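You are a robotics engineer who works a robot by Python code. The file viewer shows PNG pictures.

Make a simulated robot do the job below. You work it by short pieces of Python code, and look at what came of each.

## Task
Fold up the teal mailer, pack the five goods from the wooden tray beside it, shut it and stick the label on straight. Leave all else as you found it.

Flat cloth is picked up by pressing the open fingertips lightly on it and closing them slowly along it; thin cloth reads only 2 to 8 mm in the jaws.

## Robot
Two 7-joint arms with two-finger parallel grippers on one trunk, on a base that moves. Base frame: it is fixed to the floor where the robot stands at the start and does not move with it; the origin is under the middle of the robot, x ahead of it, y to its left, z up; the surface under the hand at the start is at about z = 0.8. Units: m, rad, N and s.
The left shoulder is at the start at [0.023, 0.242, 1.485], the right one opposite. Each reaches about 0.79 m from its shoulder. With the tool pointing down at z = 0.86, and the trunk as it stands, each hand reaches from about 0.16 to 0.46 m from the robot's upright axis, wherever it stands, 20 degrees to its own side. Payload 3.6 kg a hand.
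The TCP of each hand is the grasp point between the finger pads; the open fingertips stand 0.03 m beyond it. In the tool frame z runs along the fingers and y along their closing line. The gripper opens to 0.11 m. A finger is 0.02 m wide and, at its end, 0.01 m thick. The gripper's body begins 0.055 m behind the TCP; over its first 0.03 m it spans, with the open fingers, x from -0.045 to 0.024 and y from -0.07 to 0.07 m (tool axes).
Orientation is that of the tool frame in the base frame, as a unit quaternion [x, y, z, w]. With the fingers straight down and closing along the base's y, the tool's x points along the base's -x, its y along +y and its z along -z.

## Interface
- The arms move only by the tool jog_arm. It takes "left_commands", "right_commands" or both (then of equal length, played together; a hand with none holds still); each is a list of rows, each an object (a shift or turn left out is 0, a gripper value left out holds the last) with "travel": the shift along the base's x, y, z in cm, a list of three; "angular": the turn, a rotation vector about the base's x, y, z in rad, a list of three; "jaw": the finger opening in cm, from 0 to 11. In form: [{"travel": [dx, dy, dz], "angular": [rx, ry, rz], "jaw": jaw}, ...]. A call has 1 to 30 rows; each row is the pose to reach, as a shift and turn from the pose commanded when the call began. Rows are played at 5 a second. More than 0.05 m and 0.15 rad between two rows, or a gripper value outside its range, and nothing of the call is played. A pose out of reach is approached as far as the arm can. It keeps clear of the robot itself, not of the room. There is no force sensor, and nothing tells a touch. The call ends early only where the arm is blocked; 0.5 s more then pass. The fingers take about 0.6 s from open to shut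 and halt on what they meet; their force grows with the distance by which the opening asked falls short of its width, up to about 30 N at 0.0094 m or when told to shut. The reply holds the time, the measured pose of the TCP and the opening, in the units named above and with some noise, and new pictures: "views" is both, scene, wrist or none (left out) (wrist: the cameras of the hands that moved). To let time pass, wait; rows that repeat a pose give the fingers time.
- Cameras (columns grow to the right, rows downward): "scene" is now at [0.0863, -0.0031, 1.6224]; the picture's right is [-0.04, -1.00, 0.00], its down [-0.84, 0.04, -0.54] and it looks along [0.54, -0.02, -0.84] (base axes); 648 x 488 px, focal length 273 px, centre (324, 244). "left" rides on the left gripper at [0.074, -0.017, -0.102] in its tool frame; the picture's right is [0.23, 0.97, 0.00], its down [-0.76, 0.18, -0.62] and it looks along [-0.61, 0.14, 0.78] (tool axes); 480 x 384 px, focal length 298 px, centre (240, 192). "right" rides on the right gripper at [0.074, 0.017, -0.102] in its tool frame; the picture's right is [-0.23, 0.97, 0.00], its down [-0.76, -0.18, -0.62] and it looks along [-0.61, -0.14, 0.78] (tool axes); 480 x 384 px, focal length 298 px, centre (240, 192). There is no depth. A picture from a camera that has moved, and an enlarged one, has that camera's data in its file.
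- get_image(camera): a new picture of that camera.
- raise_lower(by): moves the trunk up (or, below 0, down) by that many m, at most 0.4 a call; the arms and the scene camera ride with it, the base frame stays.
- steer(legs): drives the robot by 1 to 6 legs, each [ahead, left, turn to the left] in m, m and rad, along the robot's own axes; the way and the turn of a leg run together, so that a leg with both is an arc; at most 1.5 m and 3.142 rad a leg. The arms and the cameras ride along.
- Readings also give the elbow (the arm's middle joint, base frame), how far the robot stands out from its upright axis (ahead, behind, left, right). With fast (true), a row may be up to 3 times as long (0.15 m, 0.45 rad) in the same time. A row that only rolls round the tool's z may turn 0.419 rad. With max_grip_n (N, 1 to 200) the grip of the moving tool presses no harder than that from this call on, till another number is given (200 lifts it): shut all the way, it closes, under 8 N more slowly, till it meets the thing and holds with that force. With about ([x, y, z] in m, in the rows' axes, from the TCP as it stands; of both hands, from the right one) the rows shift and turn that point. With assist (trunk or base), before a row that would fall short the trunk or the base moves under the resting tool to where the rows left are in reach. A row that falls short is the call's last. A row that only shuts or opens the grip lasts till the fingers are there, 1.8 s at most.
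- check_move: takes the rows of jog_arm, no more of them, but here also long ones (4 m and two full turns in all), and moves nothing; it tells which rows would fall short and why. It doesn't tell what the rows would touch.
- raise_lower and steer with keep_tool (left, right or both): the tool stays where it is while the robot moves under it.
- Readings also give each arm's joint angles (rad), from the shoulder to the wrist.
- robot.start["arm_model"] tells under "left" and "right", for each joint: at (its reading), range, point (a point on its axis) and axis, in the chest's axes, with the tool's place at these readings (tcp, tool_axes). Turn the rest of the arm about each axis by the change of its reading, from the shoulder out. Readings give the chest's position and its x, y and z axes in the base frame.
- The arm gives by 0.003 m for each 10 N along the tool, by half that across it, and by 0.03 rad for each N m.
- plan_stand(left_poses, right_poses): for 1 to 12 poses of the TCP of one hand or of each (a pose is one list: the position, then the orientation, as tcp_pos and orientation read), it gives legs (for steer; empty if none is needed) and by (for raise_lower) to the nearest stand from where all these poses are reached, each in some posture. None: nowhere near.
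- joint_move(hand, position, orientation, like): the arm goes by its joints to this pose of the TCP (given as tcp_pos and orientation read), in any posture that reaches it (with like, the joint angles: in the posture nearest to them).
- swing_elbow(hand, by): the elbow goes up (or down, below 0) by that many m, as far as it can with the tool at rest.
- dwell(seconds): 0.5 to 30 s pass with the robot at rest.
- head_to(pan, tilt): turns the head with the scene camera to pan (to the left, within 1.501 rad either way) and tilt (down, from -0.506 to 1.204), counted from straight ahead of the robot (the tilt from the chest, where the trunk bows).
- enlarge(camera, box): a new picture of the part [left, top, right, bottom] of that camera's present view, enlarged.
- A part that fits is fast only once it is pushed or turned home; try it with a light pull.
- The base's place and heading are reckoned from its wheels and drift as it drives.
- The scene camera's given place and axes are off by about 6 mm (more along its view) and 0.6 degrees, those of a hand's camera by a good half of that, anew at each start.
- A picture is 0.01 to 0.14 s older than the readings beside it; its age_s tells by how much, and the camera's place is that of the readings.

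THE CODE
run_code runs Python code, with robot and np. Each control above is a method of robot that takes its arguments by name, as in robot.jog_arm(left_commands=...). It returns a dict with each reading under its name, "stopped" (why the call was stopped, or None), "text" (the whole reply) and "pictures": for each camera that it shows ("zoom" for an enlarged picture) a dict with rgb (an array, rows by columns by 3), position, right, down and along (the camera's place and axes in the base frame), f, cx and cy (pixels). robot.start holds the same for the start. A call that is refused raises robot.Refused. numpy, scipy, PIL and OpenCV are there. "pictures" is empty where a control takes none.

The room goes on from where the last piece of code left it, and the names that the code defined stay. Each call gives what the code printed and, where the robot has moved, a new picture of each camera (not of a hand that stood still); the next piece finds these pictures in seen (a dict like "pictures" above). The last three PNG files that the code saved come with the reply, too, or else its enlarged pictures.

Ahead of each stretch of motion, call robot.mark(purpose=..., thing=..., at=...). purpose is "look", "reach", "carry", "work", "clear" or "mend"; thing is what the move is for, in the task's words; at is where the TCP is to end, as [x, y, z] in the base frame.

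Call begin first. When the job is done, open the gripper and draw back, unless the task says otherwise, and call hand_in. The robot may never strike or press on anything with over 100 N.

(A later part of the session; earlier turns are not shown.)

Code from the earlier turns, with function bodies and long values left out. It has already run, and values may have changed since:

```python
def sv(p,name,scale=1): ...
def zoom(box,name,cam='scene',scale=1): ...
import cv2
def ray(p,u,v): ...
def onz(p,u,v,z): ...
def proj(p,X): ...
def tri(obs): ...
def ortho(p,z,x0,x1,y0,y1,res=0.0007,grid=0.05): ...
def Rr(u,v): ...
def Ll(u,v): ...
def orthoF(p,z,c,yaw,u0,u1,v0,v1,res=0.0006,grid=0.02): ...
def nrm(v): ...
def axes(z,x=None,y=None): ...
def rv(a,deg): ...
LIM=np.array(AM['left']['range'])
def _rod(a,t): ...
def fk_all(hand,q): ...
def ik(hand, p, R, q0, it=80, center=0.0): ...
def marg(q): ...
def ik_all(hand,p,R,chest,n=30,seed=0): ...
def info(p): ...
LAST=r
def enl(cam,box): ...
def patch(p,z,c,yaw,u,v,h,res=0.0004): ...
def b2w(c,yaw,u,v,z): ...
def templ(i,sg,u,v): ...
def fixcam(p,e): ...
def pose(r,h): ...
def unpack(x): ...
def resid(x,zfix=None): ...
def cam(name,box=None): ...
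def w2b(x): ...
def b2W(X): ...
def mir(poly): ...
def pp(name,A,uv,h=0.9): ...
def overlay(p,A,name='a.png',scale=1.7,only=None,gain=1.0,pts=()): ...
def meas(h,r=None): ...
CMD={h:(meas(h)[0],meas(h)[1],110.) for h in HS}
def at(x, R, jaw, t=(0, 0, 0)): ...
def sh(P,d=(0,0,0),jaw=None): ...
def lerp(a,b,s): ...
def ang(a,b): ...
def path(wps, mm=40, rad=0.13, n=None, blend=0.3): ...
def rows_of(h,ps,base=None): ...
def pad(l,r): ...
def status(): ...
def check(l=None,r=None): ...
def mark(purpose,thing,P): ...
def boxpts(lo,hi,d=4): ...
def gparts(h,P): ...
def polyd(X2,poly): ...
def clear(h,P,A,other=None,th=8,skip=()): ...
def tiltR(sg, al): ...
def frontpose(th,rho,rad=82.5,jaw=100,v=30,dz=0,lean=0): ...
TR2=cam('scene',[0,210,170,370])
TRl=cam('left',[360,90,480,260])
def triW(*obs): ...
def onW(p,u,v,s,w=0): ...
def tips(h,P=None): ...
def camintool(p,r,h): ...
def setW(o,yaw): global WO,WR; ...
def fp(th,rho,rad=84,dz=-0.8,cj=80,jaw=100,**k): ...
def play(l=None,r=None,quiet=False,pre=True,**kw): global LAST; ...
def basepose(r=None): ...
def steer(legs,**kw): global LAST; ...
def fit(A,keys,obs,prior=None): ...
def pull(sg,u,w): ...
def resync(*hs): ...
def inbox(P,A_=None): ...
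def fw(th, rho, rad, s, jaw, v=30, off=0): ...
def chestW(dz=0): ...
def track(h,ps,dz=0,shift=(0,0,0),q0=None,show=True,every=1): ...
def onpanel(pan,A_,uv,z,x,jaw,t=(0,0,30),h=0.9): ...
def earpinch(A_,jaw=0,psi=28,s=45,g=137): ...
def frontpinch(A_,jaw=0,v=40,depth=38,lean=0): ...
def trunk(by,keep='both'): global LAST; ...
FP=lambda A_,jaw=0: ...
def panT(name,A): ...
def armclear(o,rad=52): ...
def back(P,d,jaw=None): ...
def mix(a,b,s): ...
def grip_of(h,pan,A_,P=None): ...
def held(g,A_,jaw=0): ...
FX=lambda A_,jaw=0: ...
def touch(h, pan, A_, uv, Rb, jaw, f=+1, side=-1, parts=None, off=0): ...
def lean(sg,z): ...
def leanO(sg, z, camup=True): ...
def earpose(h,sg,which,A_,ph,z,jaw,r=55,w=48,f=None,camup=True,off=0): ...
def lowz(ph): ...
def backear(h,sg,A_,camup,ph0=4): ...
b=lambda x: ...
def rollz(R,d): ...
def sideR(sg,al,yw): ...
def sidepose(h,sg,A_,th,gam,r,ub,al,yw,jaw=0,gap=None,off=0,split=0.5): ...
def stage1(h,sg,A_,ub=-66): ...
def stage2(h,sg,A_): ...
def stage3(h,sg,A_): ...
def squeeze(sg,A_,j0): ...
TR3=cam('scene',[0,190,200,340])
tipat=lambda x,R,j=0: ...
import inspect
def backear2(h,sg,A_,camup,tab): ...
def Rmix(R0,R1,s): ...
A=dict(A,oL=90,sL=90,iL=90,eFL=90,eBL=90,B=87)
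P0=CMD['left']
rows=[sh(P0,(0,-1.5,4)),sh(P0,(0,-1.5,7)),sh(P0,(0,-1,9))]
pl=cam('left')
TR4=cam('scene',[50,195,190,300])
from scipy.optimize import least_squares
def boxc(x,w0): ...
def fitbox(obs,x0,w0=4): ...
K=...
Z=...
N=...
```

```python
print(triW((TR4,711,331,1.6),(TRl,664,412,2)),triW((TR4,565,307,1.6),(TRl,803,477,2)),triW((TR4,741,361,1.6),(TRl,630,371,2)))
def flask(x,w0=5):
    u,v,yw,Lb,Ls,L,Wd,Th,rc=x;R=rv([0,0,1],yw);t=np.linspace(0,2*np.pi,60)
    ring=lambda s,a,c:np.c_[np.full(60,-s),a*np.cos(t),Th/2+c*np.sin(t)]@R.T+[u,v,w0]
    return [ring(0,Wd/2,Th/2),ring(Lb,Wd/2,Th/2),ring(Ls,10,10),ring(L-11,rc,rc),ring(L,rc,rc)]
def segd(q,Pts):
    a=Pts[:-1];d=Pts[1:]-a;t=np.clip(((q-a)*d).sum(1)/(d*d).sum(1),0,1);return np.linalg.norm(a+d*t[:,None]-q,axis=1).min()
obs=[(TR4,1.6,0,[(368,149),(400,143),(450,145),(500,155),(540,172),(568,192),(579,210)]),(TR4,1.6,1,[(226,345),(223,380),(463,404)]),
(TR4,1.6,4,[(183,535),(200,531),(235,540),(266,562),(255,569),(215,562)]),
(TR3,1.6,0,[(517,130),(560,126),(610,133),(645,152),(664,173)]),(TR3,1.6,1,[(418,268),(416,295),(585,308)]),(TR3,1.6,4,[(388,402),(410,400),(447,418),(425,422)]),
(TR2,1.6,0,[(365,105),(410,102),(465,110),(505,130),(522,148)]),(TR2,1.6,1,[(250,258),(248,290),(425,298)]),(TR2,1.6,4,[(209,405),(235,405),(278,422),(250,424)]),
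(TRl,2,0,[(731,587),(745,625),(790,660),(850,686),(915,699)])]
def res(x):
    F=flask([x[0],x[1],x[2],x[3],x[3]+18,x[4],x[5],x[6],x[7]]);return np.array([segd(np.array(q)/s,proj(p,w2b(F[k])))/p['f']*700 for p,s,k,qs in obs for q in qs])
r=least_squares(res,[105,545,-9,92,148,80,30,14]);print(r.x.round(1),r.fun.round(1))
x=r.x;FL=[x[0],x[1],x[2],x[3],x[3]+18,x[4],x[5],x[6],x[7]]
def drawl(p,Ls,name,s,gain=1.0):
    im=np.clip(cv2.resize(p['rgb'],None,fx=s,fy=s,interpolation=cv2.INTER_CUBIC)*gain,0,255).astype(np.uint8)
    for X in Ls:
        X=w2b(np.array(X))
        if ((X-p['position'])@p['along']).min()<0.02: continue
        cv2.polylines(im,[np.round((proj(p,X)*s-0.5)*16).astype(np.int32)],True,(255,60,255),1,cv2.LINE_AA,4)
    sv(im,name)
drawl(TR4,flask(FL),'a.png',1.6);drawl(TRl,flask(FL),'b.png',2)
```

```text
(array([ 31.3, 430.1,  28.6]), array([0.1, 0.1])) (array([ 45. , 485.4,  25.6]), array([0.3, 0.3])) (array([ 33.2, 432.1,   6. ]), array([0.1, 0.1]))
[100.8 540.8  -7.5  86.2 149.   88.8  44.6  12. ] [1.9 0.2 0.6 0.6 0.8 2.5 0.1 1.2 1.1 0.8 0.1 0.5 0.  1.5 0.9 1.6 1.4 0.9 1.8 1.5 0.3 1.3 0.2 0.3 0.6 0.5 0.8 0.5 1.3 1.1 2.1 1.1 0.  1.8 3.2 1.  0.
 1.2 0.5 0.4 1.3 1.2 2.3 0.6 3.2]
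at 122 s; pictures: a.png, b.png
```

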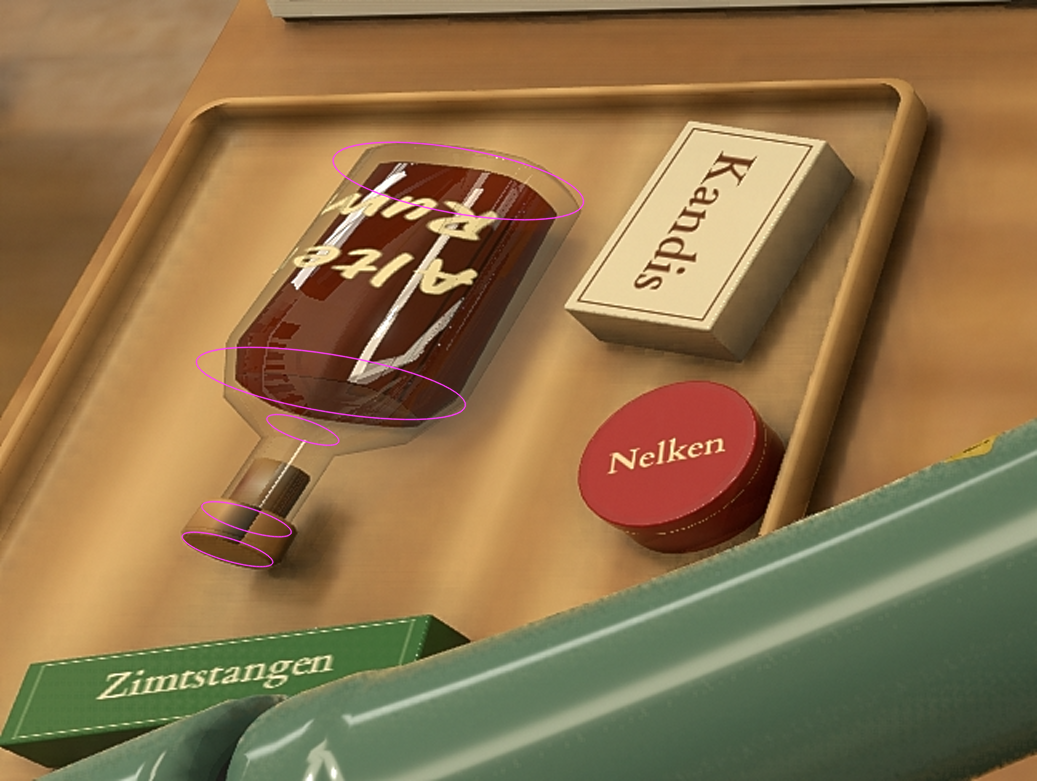

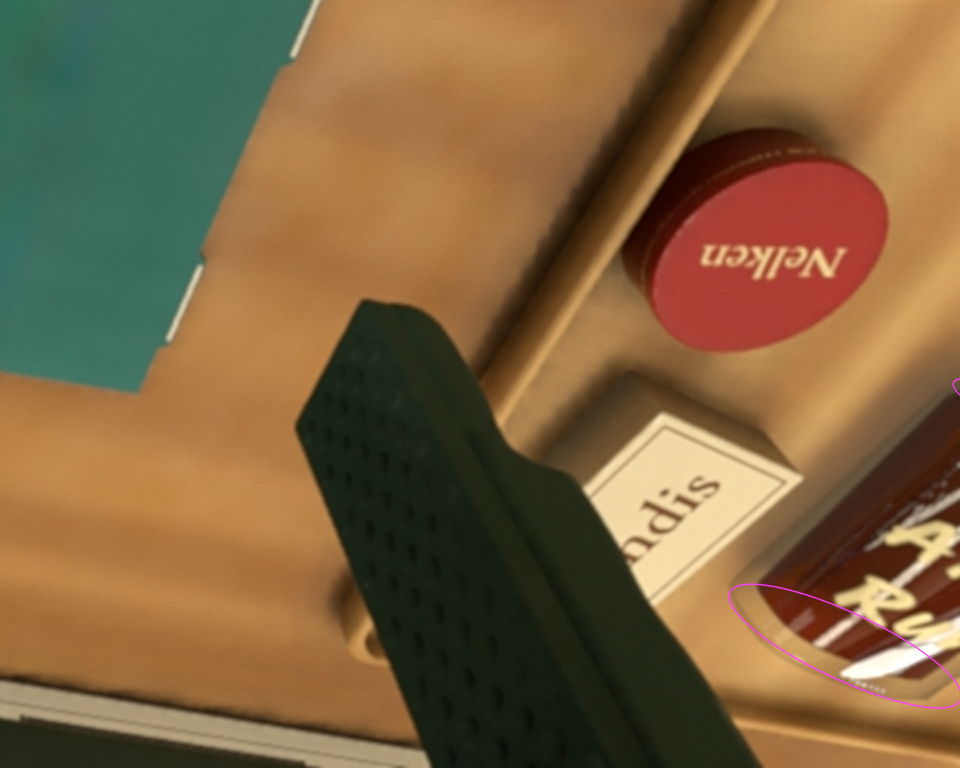

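```python
def res(x):
    F=flask([x[0],x[1],x[2],x[3],x[3]+18,x[4],x[5],x[5],x[6]]);return np.array([segd(np.array(q)/s,proj(p,w2b(F[k])))/p['f']*700 for p,s,k,qs in obs for q in qs])
r=least_squares(res,[95,530,-9,88,148,65,12]);print(r.x.round(1),r.fun.round(1))
x=r.x;FL=[x[0],x[1],x[2],x[3],x[3]+18,x[4],x[5],x[5],x[6]]
drawl(TR4,flask(FL),'a.png',1.6);drawl(TRl,flask(FL),'b.png',2)
```

```text
[ 89.8 520.6  -8.9  87.2 146.2  66.9  15.6] [ 2.4  5.9  4.8  2.5  1.3  1.1  2.5  1.4  5.6  4.3  1.   0.3  1.5  3.7  0.4  1.8  2.3  5.2  1.3  1.2  2.5  1.2  6.2  5.4  0.7  0.7  4.   0.   0.5
  3.4  1.1  1.5  0.3  1.5  6.   7.2  0.9  2.2  0.3  2.   2.   6.6  2.5  5.5 10.1]
at 122 s; pictures: a.png, b.png
```

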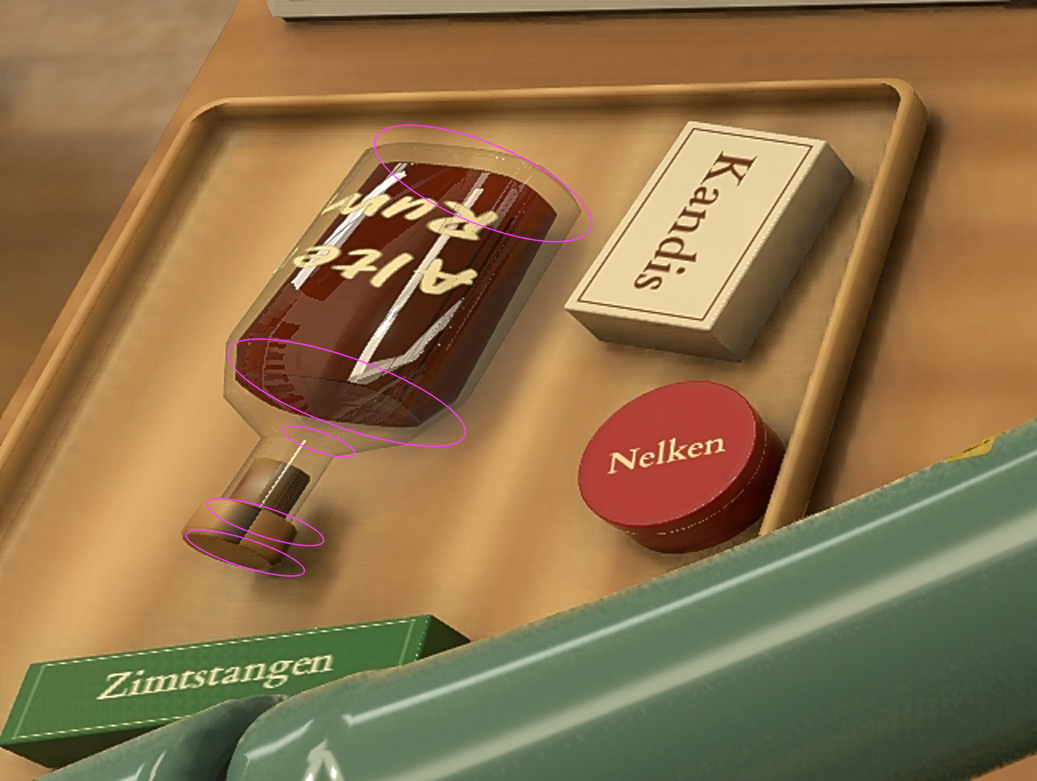

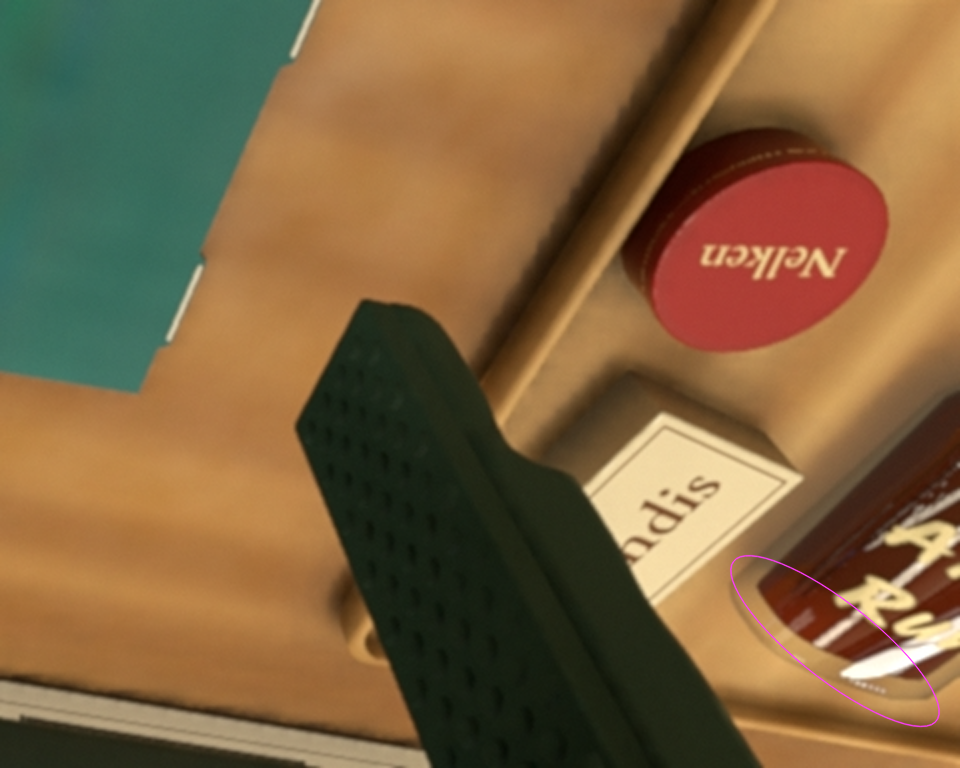

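```python
def flask(x,w0=6):
    u,v,yw,Lb,Ls,L,Wd,Th,rc,n=x;R=rv([0,0,1],yw);t=np.linspace(0,2*np.pi,73)
    se=lambda c,n:np.sign(c)*np.abs(c)**(2/n)
    ring=lambda s,a,c,n=2:np.c_[np.full(73,-s),a*se(np.cos(t),n),Th/2+c*se(np.sin(t),n)]@R.T+[u,v,w0]
    return [ring(0,Wd/2,Th/2,n),ring(Lb,Wd/2,Th/2,n),ring(Ls,10,10),ring(L-11,rc,rc),ring(L,rc,rc)]
def hull(Q):
    h=cv2.convexHull(Q.astype(np.float32),returnPoints=False)[:,0];return Q[np.r_[h,h[0]]]
ob2=[(TR4,1.6,(0,1),[(368,149),(400,143),(450,145),(500,155),(540,172),(568,192),(579,210),(226,345),(223,380),(463,404),(320,215),(520,309)]),
(TR4,1.6,(3,4),[(183,535),(203,501),(296,531),(280,562),(255,569),(215,562)]),
(TR3,1.6,(0,1),[(517,130),(560,126),(610,133),(645,152),(664,173),(418,268),(416,295),(585,308),(480,181)]),(TR3,1.6,(3,4),[(388,402),(402,378),(466,400),(456,418),(425,422)]),
(TR2,1.6,(0,1),[(365,105),(410,102),(465,110),(505,130),(522,148),(250,258),(248,290),(425,298)]),(TR2,1.6,(3,4),[(209,405),(226,380),(298,402),(286,422),(250,424)]),
(TRl,2,(0,1),[(731,587),(745,625),(790,660),(850,686),(915,699),(850,478),(940,400)])]
def res(x):
    F=flask([x[0],x[1],x[2],x[3],x[3]+18,x[4],x[5],x[6],x[7],x[8]]);return np.array([segd(np.array(q)/s,hull(proj(p,w2b(np.vstack([F[k] for k in ks])))))/p['f']*700 for p,s,ks,qs in ob2 for q in qs])
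r=least_squares(res,[100,538,-9,88,148,75,40,12,2.5],diff_step=1e-3);print(r.x.round(1),r.fun.round(1))
x=r.x;FL=[x[0],x[1],x[2],x[3],x[3]+18,x[4],x[5],x[6],x[7],x[8]]
drawl(TR4,flask(FL),'a.png',1.6);drawl(TRl,flask(FL),'b.png',2)
```

```text
[103.  537.3  -8.9  93.9 151.5  71.7  39.   12.9   3. ] [0.5 0.  0.7 0.2 1.4 1.  0.2 0.9 1.3 0.8 0.  0.4 0.1 1.  0.3 0.3 0.  1.3 0.2 1.1 0.9 1.5 0.5 0.7 0.6 1.1 0.2 0.7 0.6 0.3 0.5 0.1 0.6 1.  0.9 0.9 0.4
 0.3 1.6 0.7 0.5 0.5 0.  0.2 0.1 0.1 1.7 0.3 0.2 2.7 0.7 0.6]
at 122 s; pictures: a.png, b.png
```

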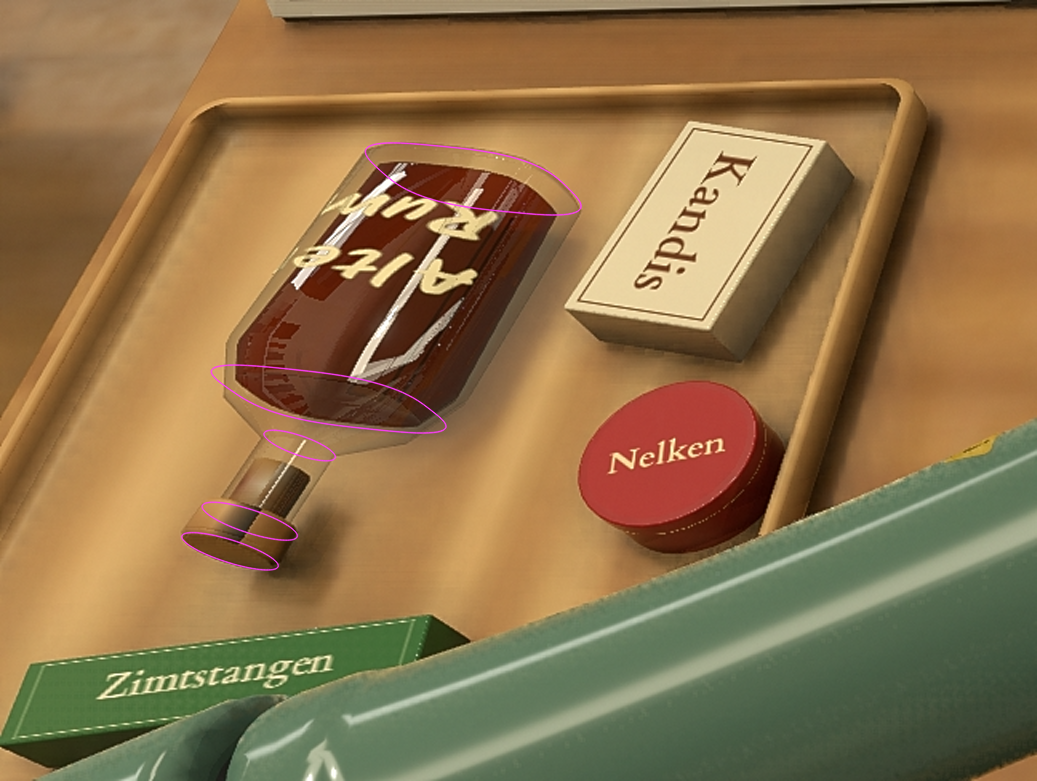

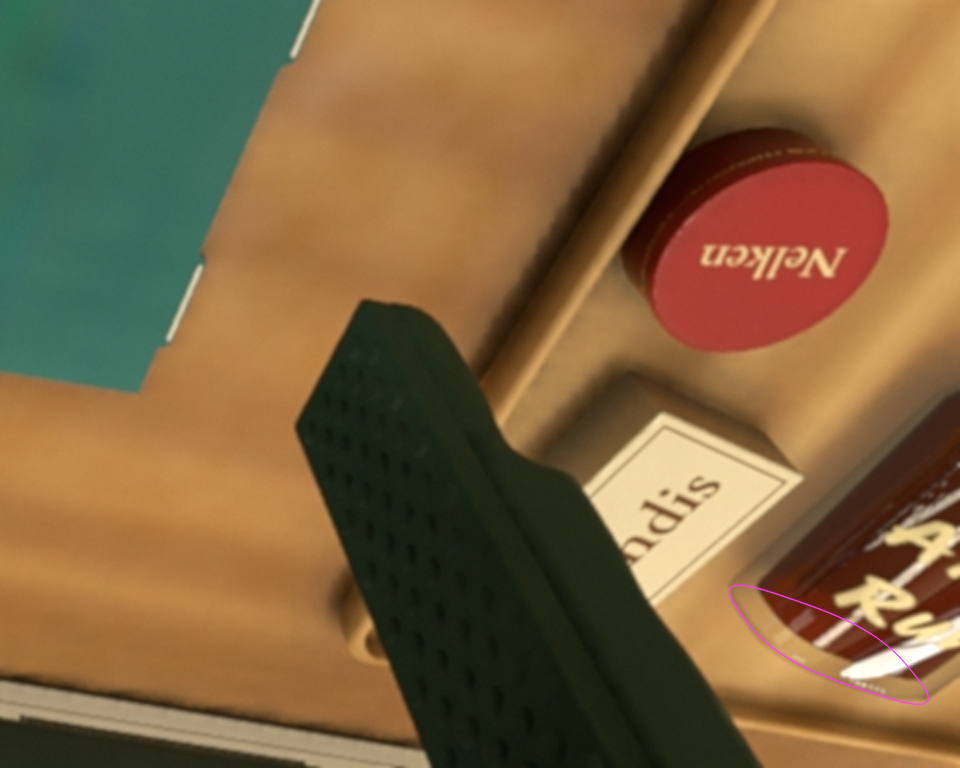

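```python
gL=grip_of('left','base',A,sh(CMD['left'],(0,0,-2.4)));gR=grip_of('right','base',A)
A1=dict(A,u=-20,v=25,yaw=0,w=0)
As=[A,dict(mix(A,A1,0.06),w=5),dict(mix(A,A1,0.5),w=6),dict(mix(A,A1,0.94),w=5),dict(A1,w=-0.3)]
L=path([CMD['left']]+[held(gL,a) for a in As[1:]],mm=18,n=9);Rr=path([CMD['right']]+[held(gR,a) for a in As[1:]],mm=18,n=9)
# keep both hands on one rigid motion
def ease(n): t=np.arange(1,n+1)/n; return t*t*(3-2*t)
As=[dict(mix(A,A1,s),w=float(min(5,60*s,60*(1-s))) if s<1 else -0.3) for s in ease(9)]
L=[held(gL,a) for a in As];Rr=[held(gR,a) for a in As]
for l_,r_ in zip(L,Rr): print(l_[0].round(1),r_[0].round(1))
mark('carry','mailer',L[-1])
ok=play(L,Rr)
if ok:
    A=dict(A1)
    mark('clear','mailer',L[-1])
    ok=play([sh(L[-1],(0,0,0),22),sh(L[-1],(0,-3,2),42)],[sh(Rr[-1],(0,0,0),22),sh(Rr[-1],(0,3,2),42)])
p=cam('scene',[220,110,420,300]); overlay(p,A,'s0.png',1.4,gain=1.5)
pl=cam('left'); overlay(pl,A,'l0.png',1.6,gain=2.0,only=[])
pr=cam('right'); overlay(pr,A,'r0.png',1.6,gain=2.0,only=[])
```

```text
[-153.   127.5   61.7] [-149.6 -121.5   56.4]
[-141.3  129.6   64.6] [-138.4 -119.5   59.3]
[-124.3  132.5   64.6] [-122.2 -116.5   59.3]
[-104.2  136.    64.6] [-103.  -113.    59.3]
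[-83.1 139.7  64.6] [ -82.8 -109.3   59.3]
[-63.  143.2  64.6] [ -63.6 -105.8   59.3]
[-46.1 146.2  64.6] [ -47.4 -102.8   59.3]
[-34.4 148.2  61.7] [ -36.2 -100.8   56.4]
[-30.  149.   59.3] [ -32.1 -100.    54. ]
left tcp [-30.8 147.2  61.3] err [-0.83 -1.85  2.  ] rot [ 0.03 -0.23 -0.18] jaw 8.9/0.0 q [ 0.81  0.43 -1.06  1.48  1.43 -1.89  1.45] elb [-241.  351.  275.]
right tcp [ -32.7 -102.2   54.7] err [-0.59 -2.2   0.7 ] rot [-0.25  0.2  -0.38] jaw 8.8/0.0 q [ 1.38  0.34 -1.96  1.4   1.72 -1.25  1.51] elb [-155. -318.  390.]
left tcp [-31.1 146.1  59.8] err [-1.09  0.06 -1.5 ] rot [ 0.03 -0.23  0.16] jaw 42.1/42.0 q [ 0.81  0.43 -1.07  1.48  1.43 -1.89  1.47] elb [-240.  348.  273.]
right tcp [-32.1 -98.4  55.5] err [-0.02 -1.38 -0.5 ] rot [-0.09 -0.24 -0.26] jaw 42.2/42.0 q [ 1.38  0.34 -1.96  1.41  1.71 -1.25  1.53] elb [-157. -318.  390.]
at 125 s; pictures: scene, right, left, s0.png, l0.png, r0.png
```

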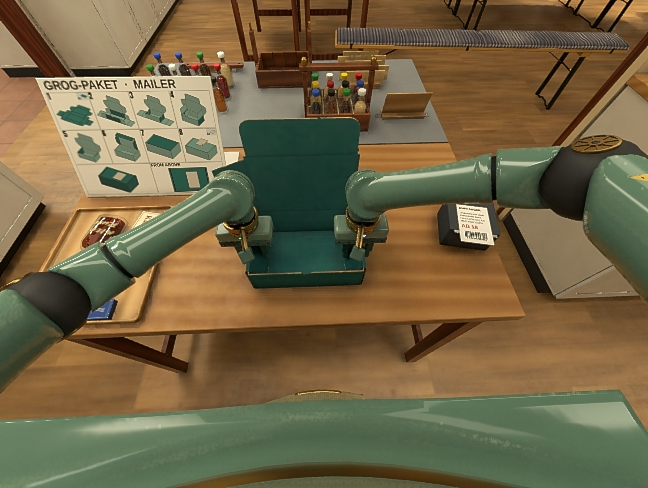

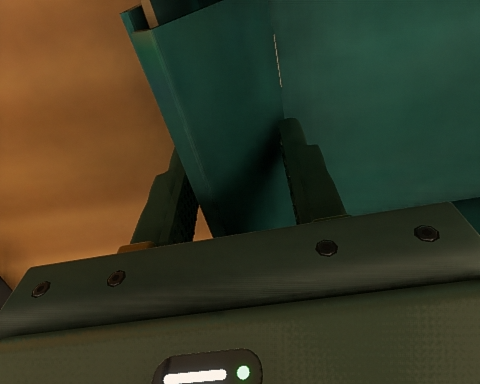

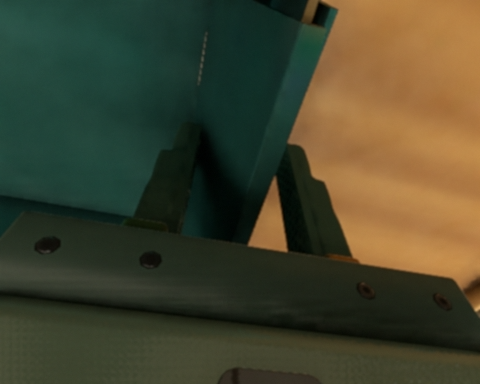

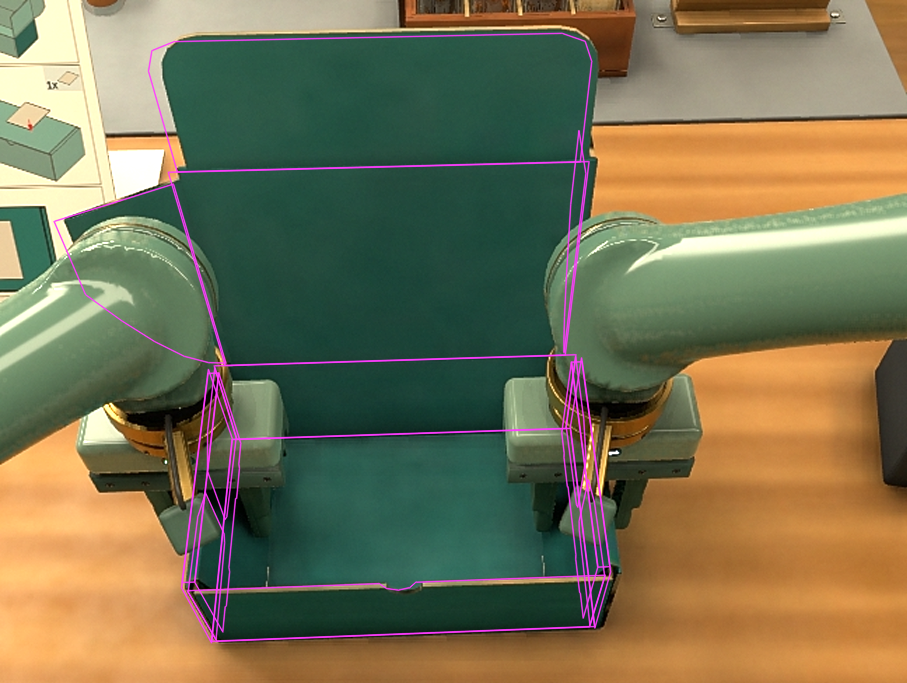

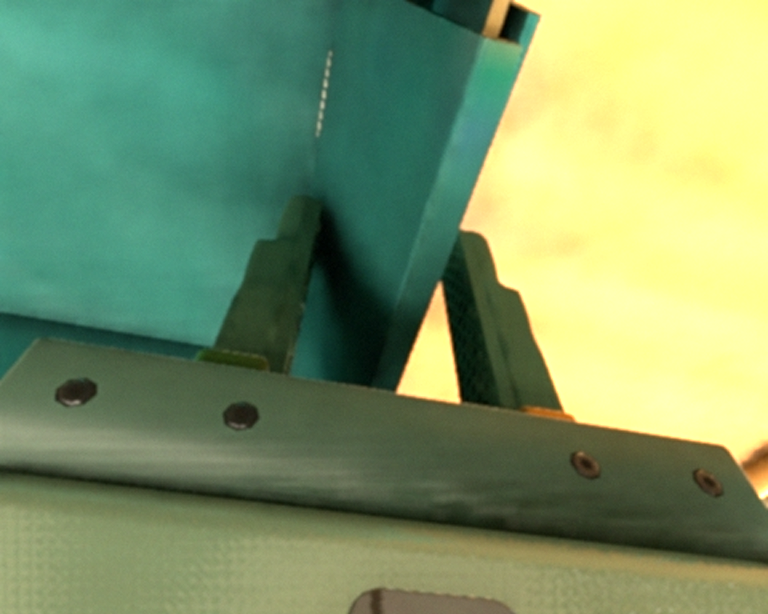

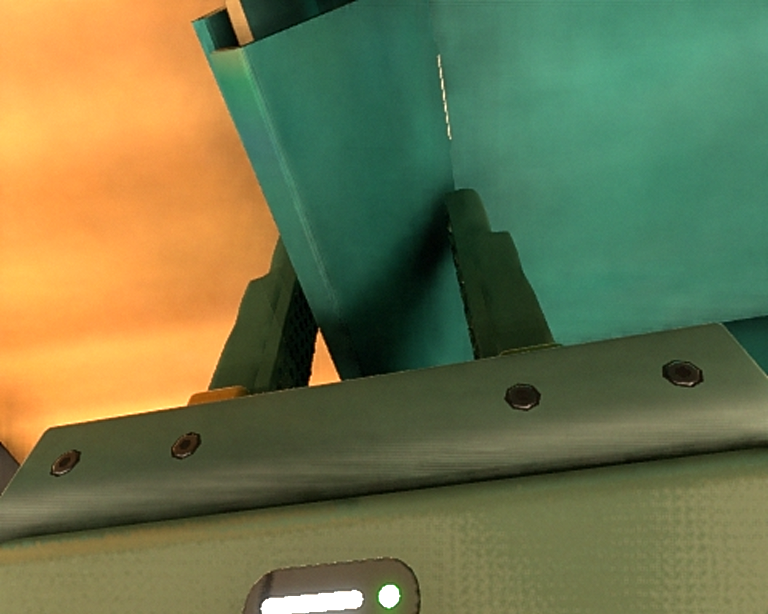

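```python
pr=cam('right',[110,0,320,168]); overlay(pr,A,'r0.png',2,gain=1.8,only=[])
p=cam('scene',[335,250,375,290]); overlay(p,A,'s0.png',1.5,gain=2.2,only=[])
p=cam('scene',[243,250,283,290]); overlay(p,A,'s1.png',1.5,gain=2.2,only=[])
```

```text
at 125 s; pictures: r0.png, s0.png, s1.png
```

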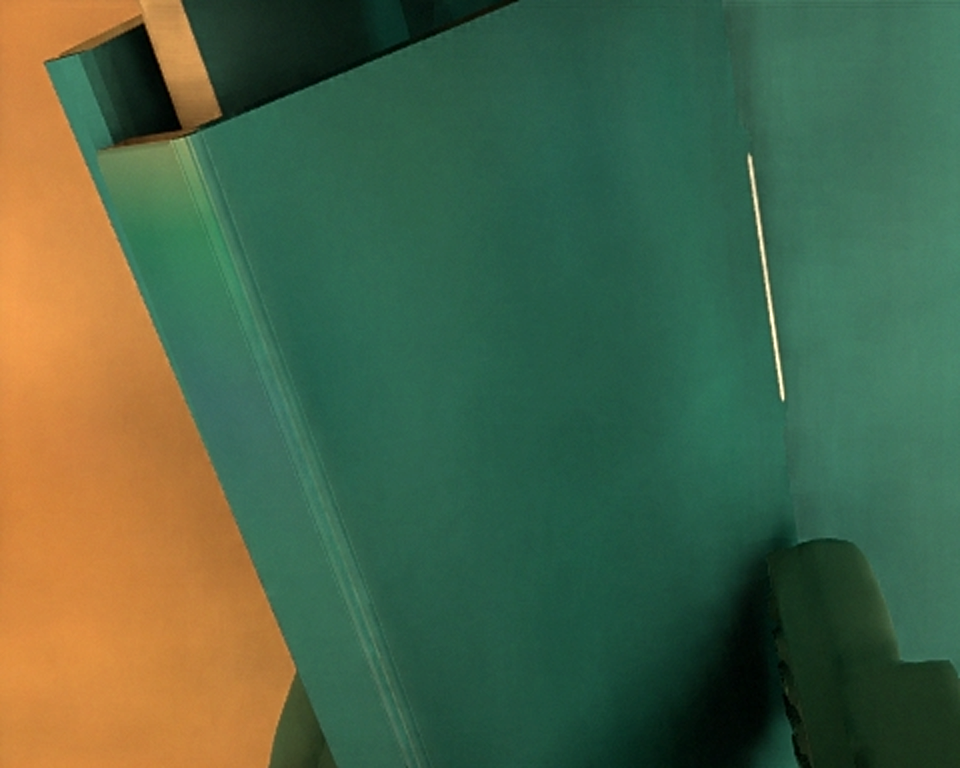

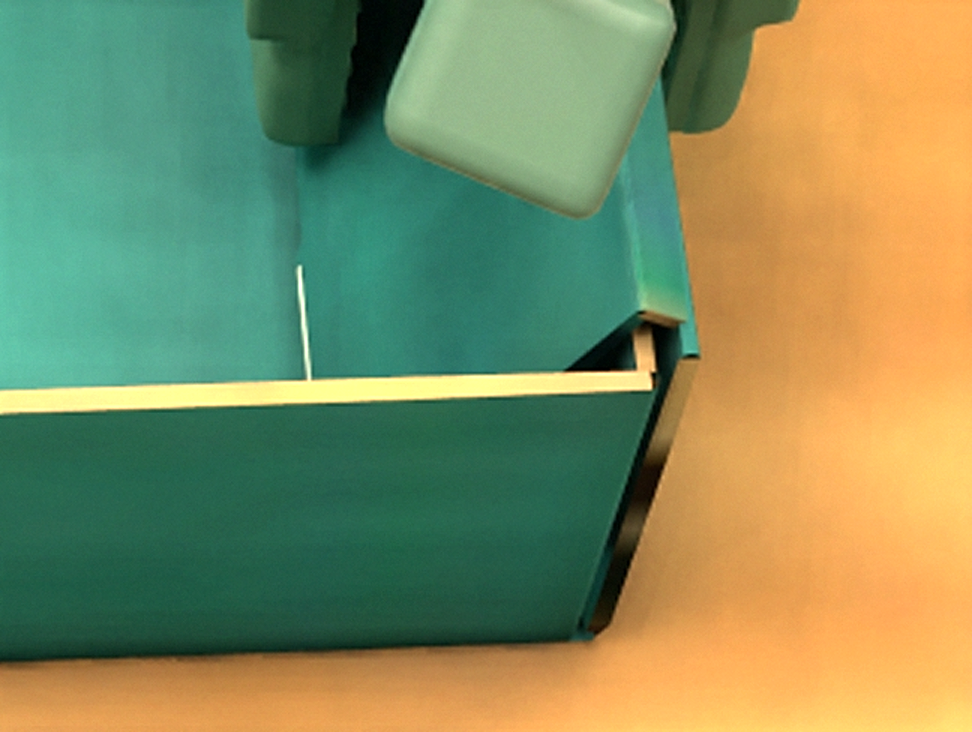

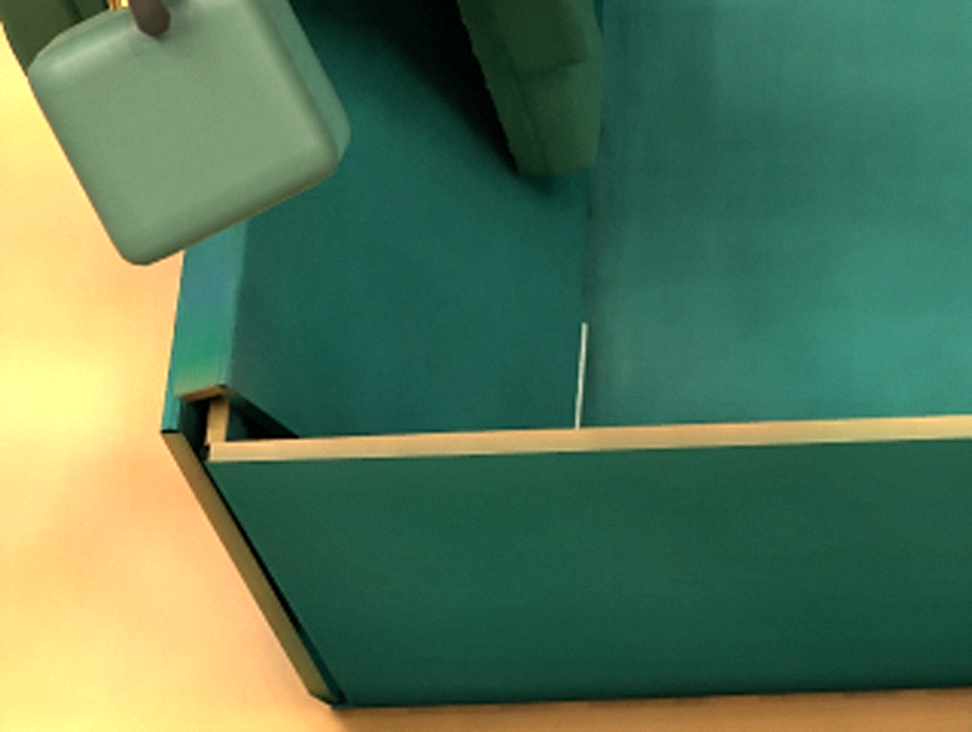

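```python
PL=(np.array([-30.5,148.2,60.0]),CMD['left'][1],0.);PR=(np.array([-32.1,-101.3,58.0]),CMD['right'][1],0.)
mark('mend','mailer side walls',PL)
ok=play([sh(PL,(0,-1,1),28),sh(PL,(0,0,1),14),sh(PL,(0,0,1),0)],[sh(PR,(0,2,0),28),sh(PR,(0,0,0.5),14),sh(PR,(0,0,1),0)],max_grip_n=12)
pr=cam('right',[110,0,320,168]); overlay(pr,A,'r0.png',2,gain=1.8,only=[]);R_up=pr
pl=cam('left',[170,0,380,168]); overlay(pl,A,'l0.png',2,gain=2.2,only=[]);L_up=pl
p=cam('scene',[335,250,375,290]); overlay(p,A,'s0.png',1.5,gain=2.2,only=[])
```

```text
left tcp [-31.5 147.7  61.1] err [-0.99 -0.48  0.1 ] rot [0.   0.   0.16] jaw 9.2/0.0 q [ 0.81  0.43 -1.06  1.48  1.44 -1.89  1.46] elb [-238.  351.  270.]
right tcp [ -32.5 -102.9   58.6] err [-0.4  -1.61 -0.4 ] rot [-0.11 -0.01 -0.15] jaw 8.7/0.0 q [ 1.38  0.35 -1.96  1.41  1.72 -1.26  1.52] elb [-155. -319.  391.]
at 128 s; pictures: scene, right, left, r0.png, l0.png, s0.png
```

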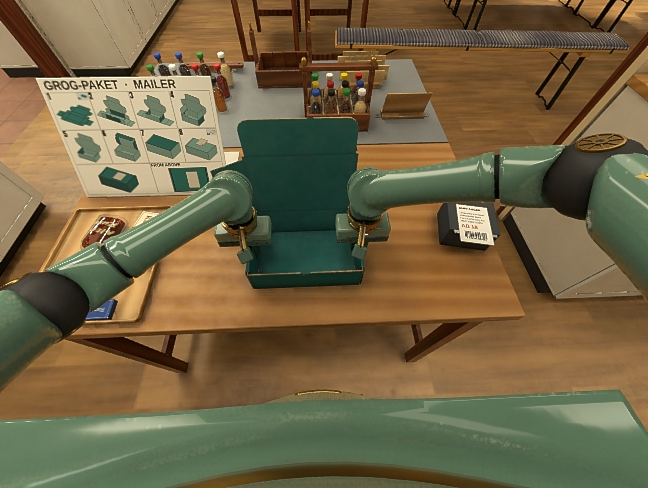

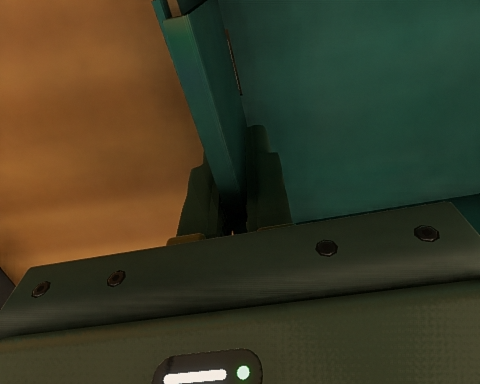

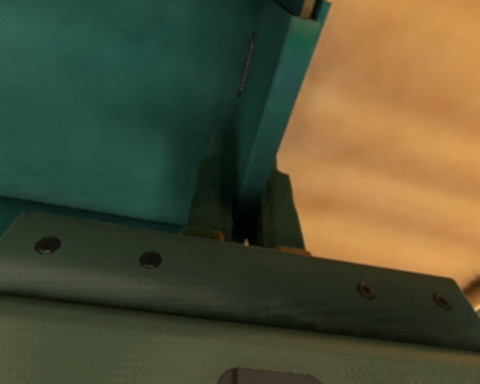

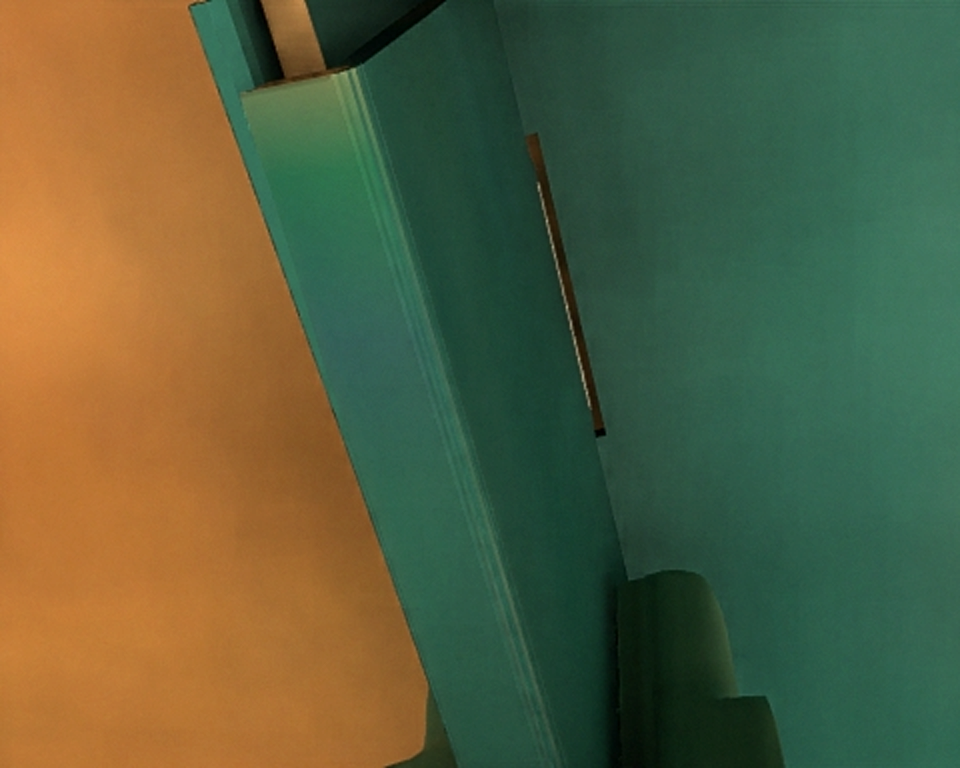

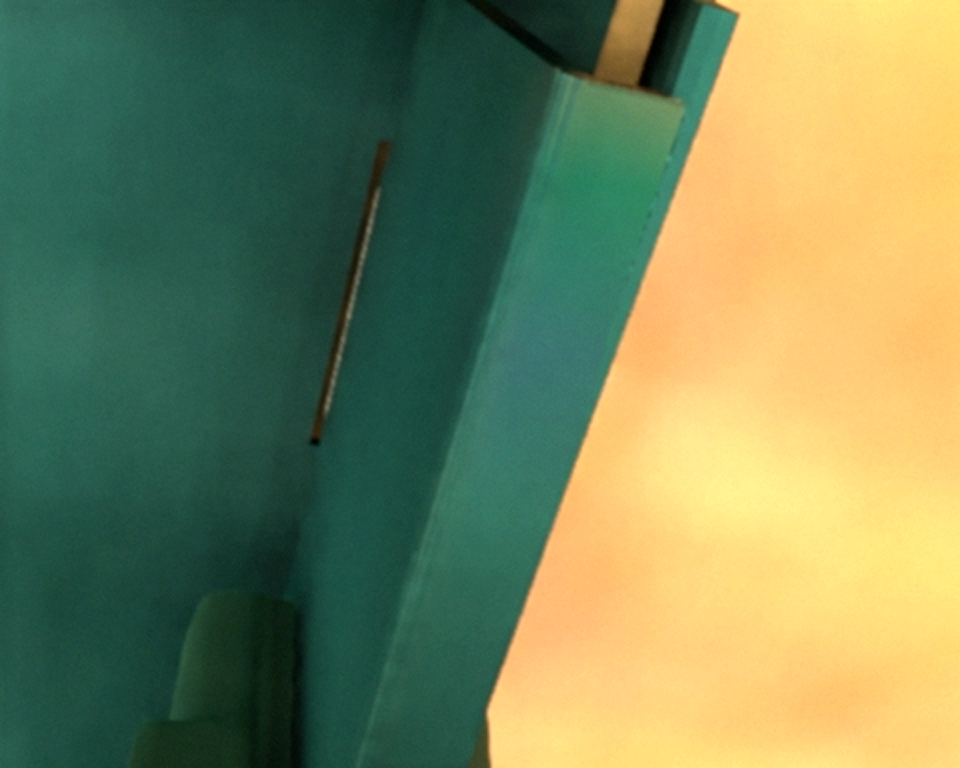

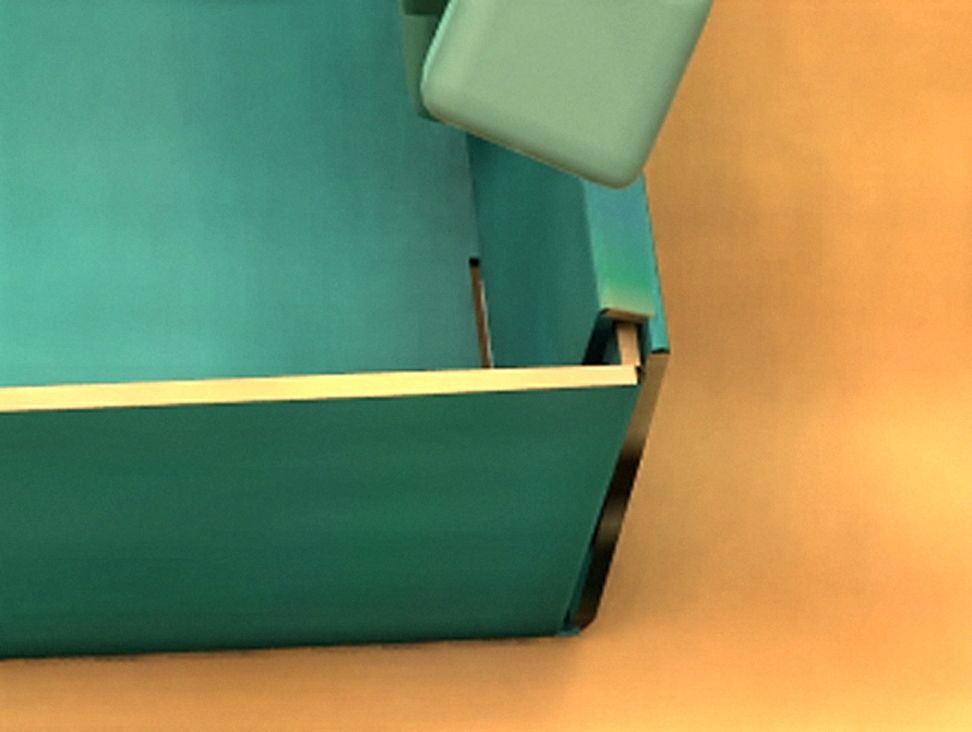

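```python
L0,R0=CMD['left'],CMD['right']
mark('mend','mailer side walls',sh(L0,(0,0,-12)))
ok=play([sh(L0,(0,0,-d)) for d in (4,8,12)],[sh(R0,(0,0,-d)) for d in (4,8,12)])
pr=cam('right',[110,0,320,168]); overlay(pr,A,'r0.png',2,gain=1.8,only=[])
pl=cam('left',[170,0,380,168]); overlay(pl,A,'l0.png',2,gain=2.2,only=[])
p=cam('scene',[335,250,375,290]); overlay(p,A,'s0.png',1.5,gain=2.2,only=[])
```

```text
left tcp [-30.3 148.2  53.9] err [0.23 0.   4.9 ] rot [-0.08 -0.35  0.16] jaw 9.7/0.0 q [ 0.8   0.42 -1.06  1.45  1.41 -1.87  1.44] elb [-239.  349.  272.]
right tcp [ -32.1 -102.8   55.8] err [-0.01 -1.52  8.8 ] rot [ 0.05 -0.46 -0.04] jaw 9.1/0.0 q [ 1.37  0.34 -1.96  1.4   1.7  -1.25  1.51] elb [-156. -320.  388.]
at 129 s; pictures: scene, right, left, r0.png, l0.png, s0.png
```

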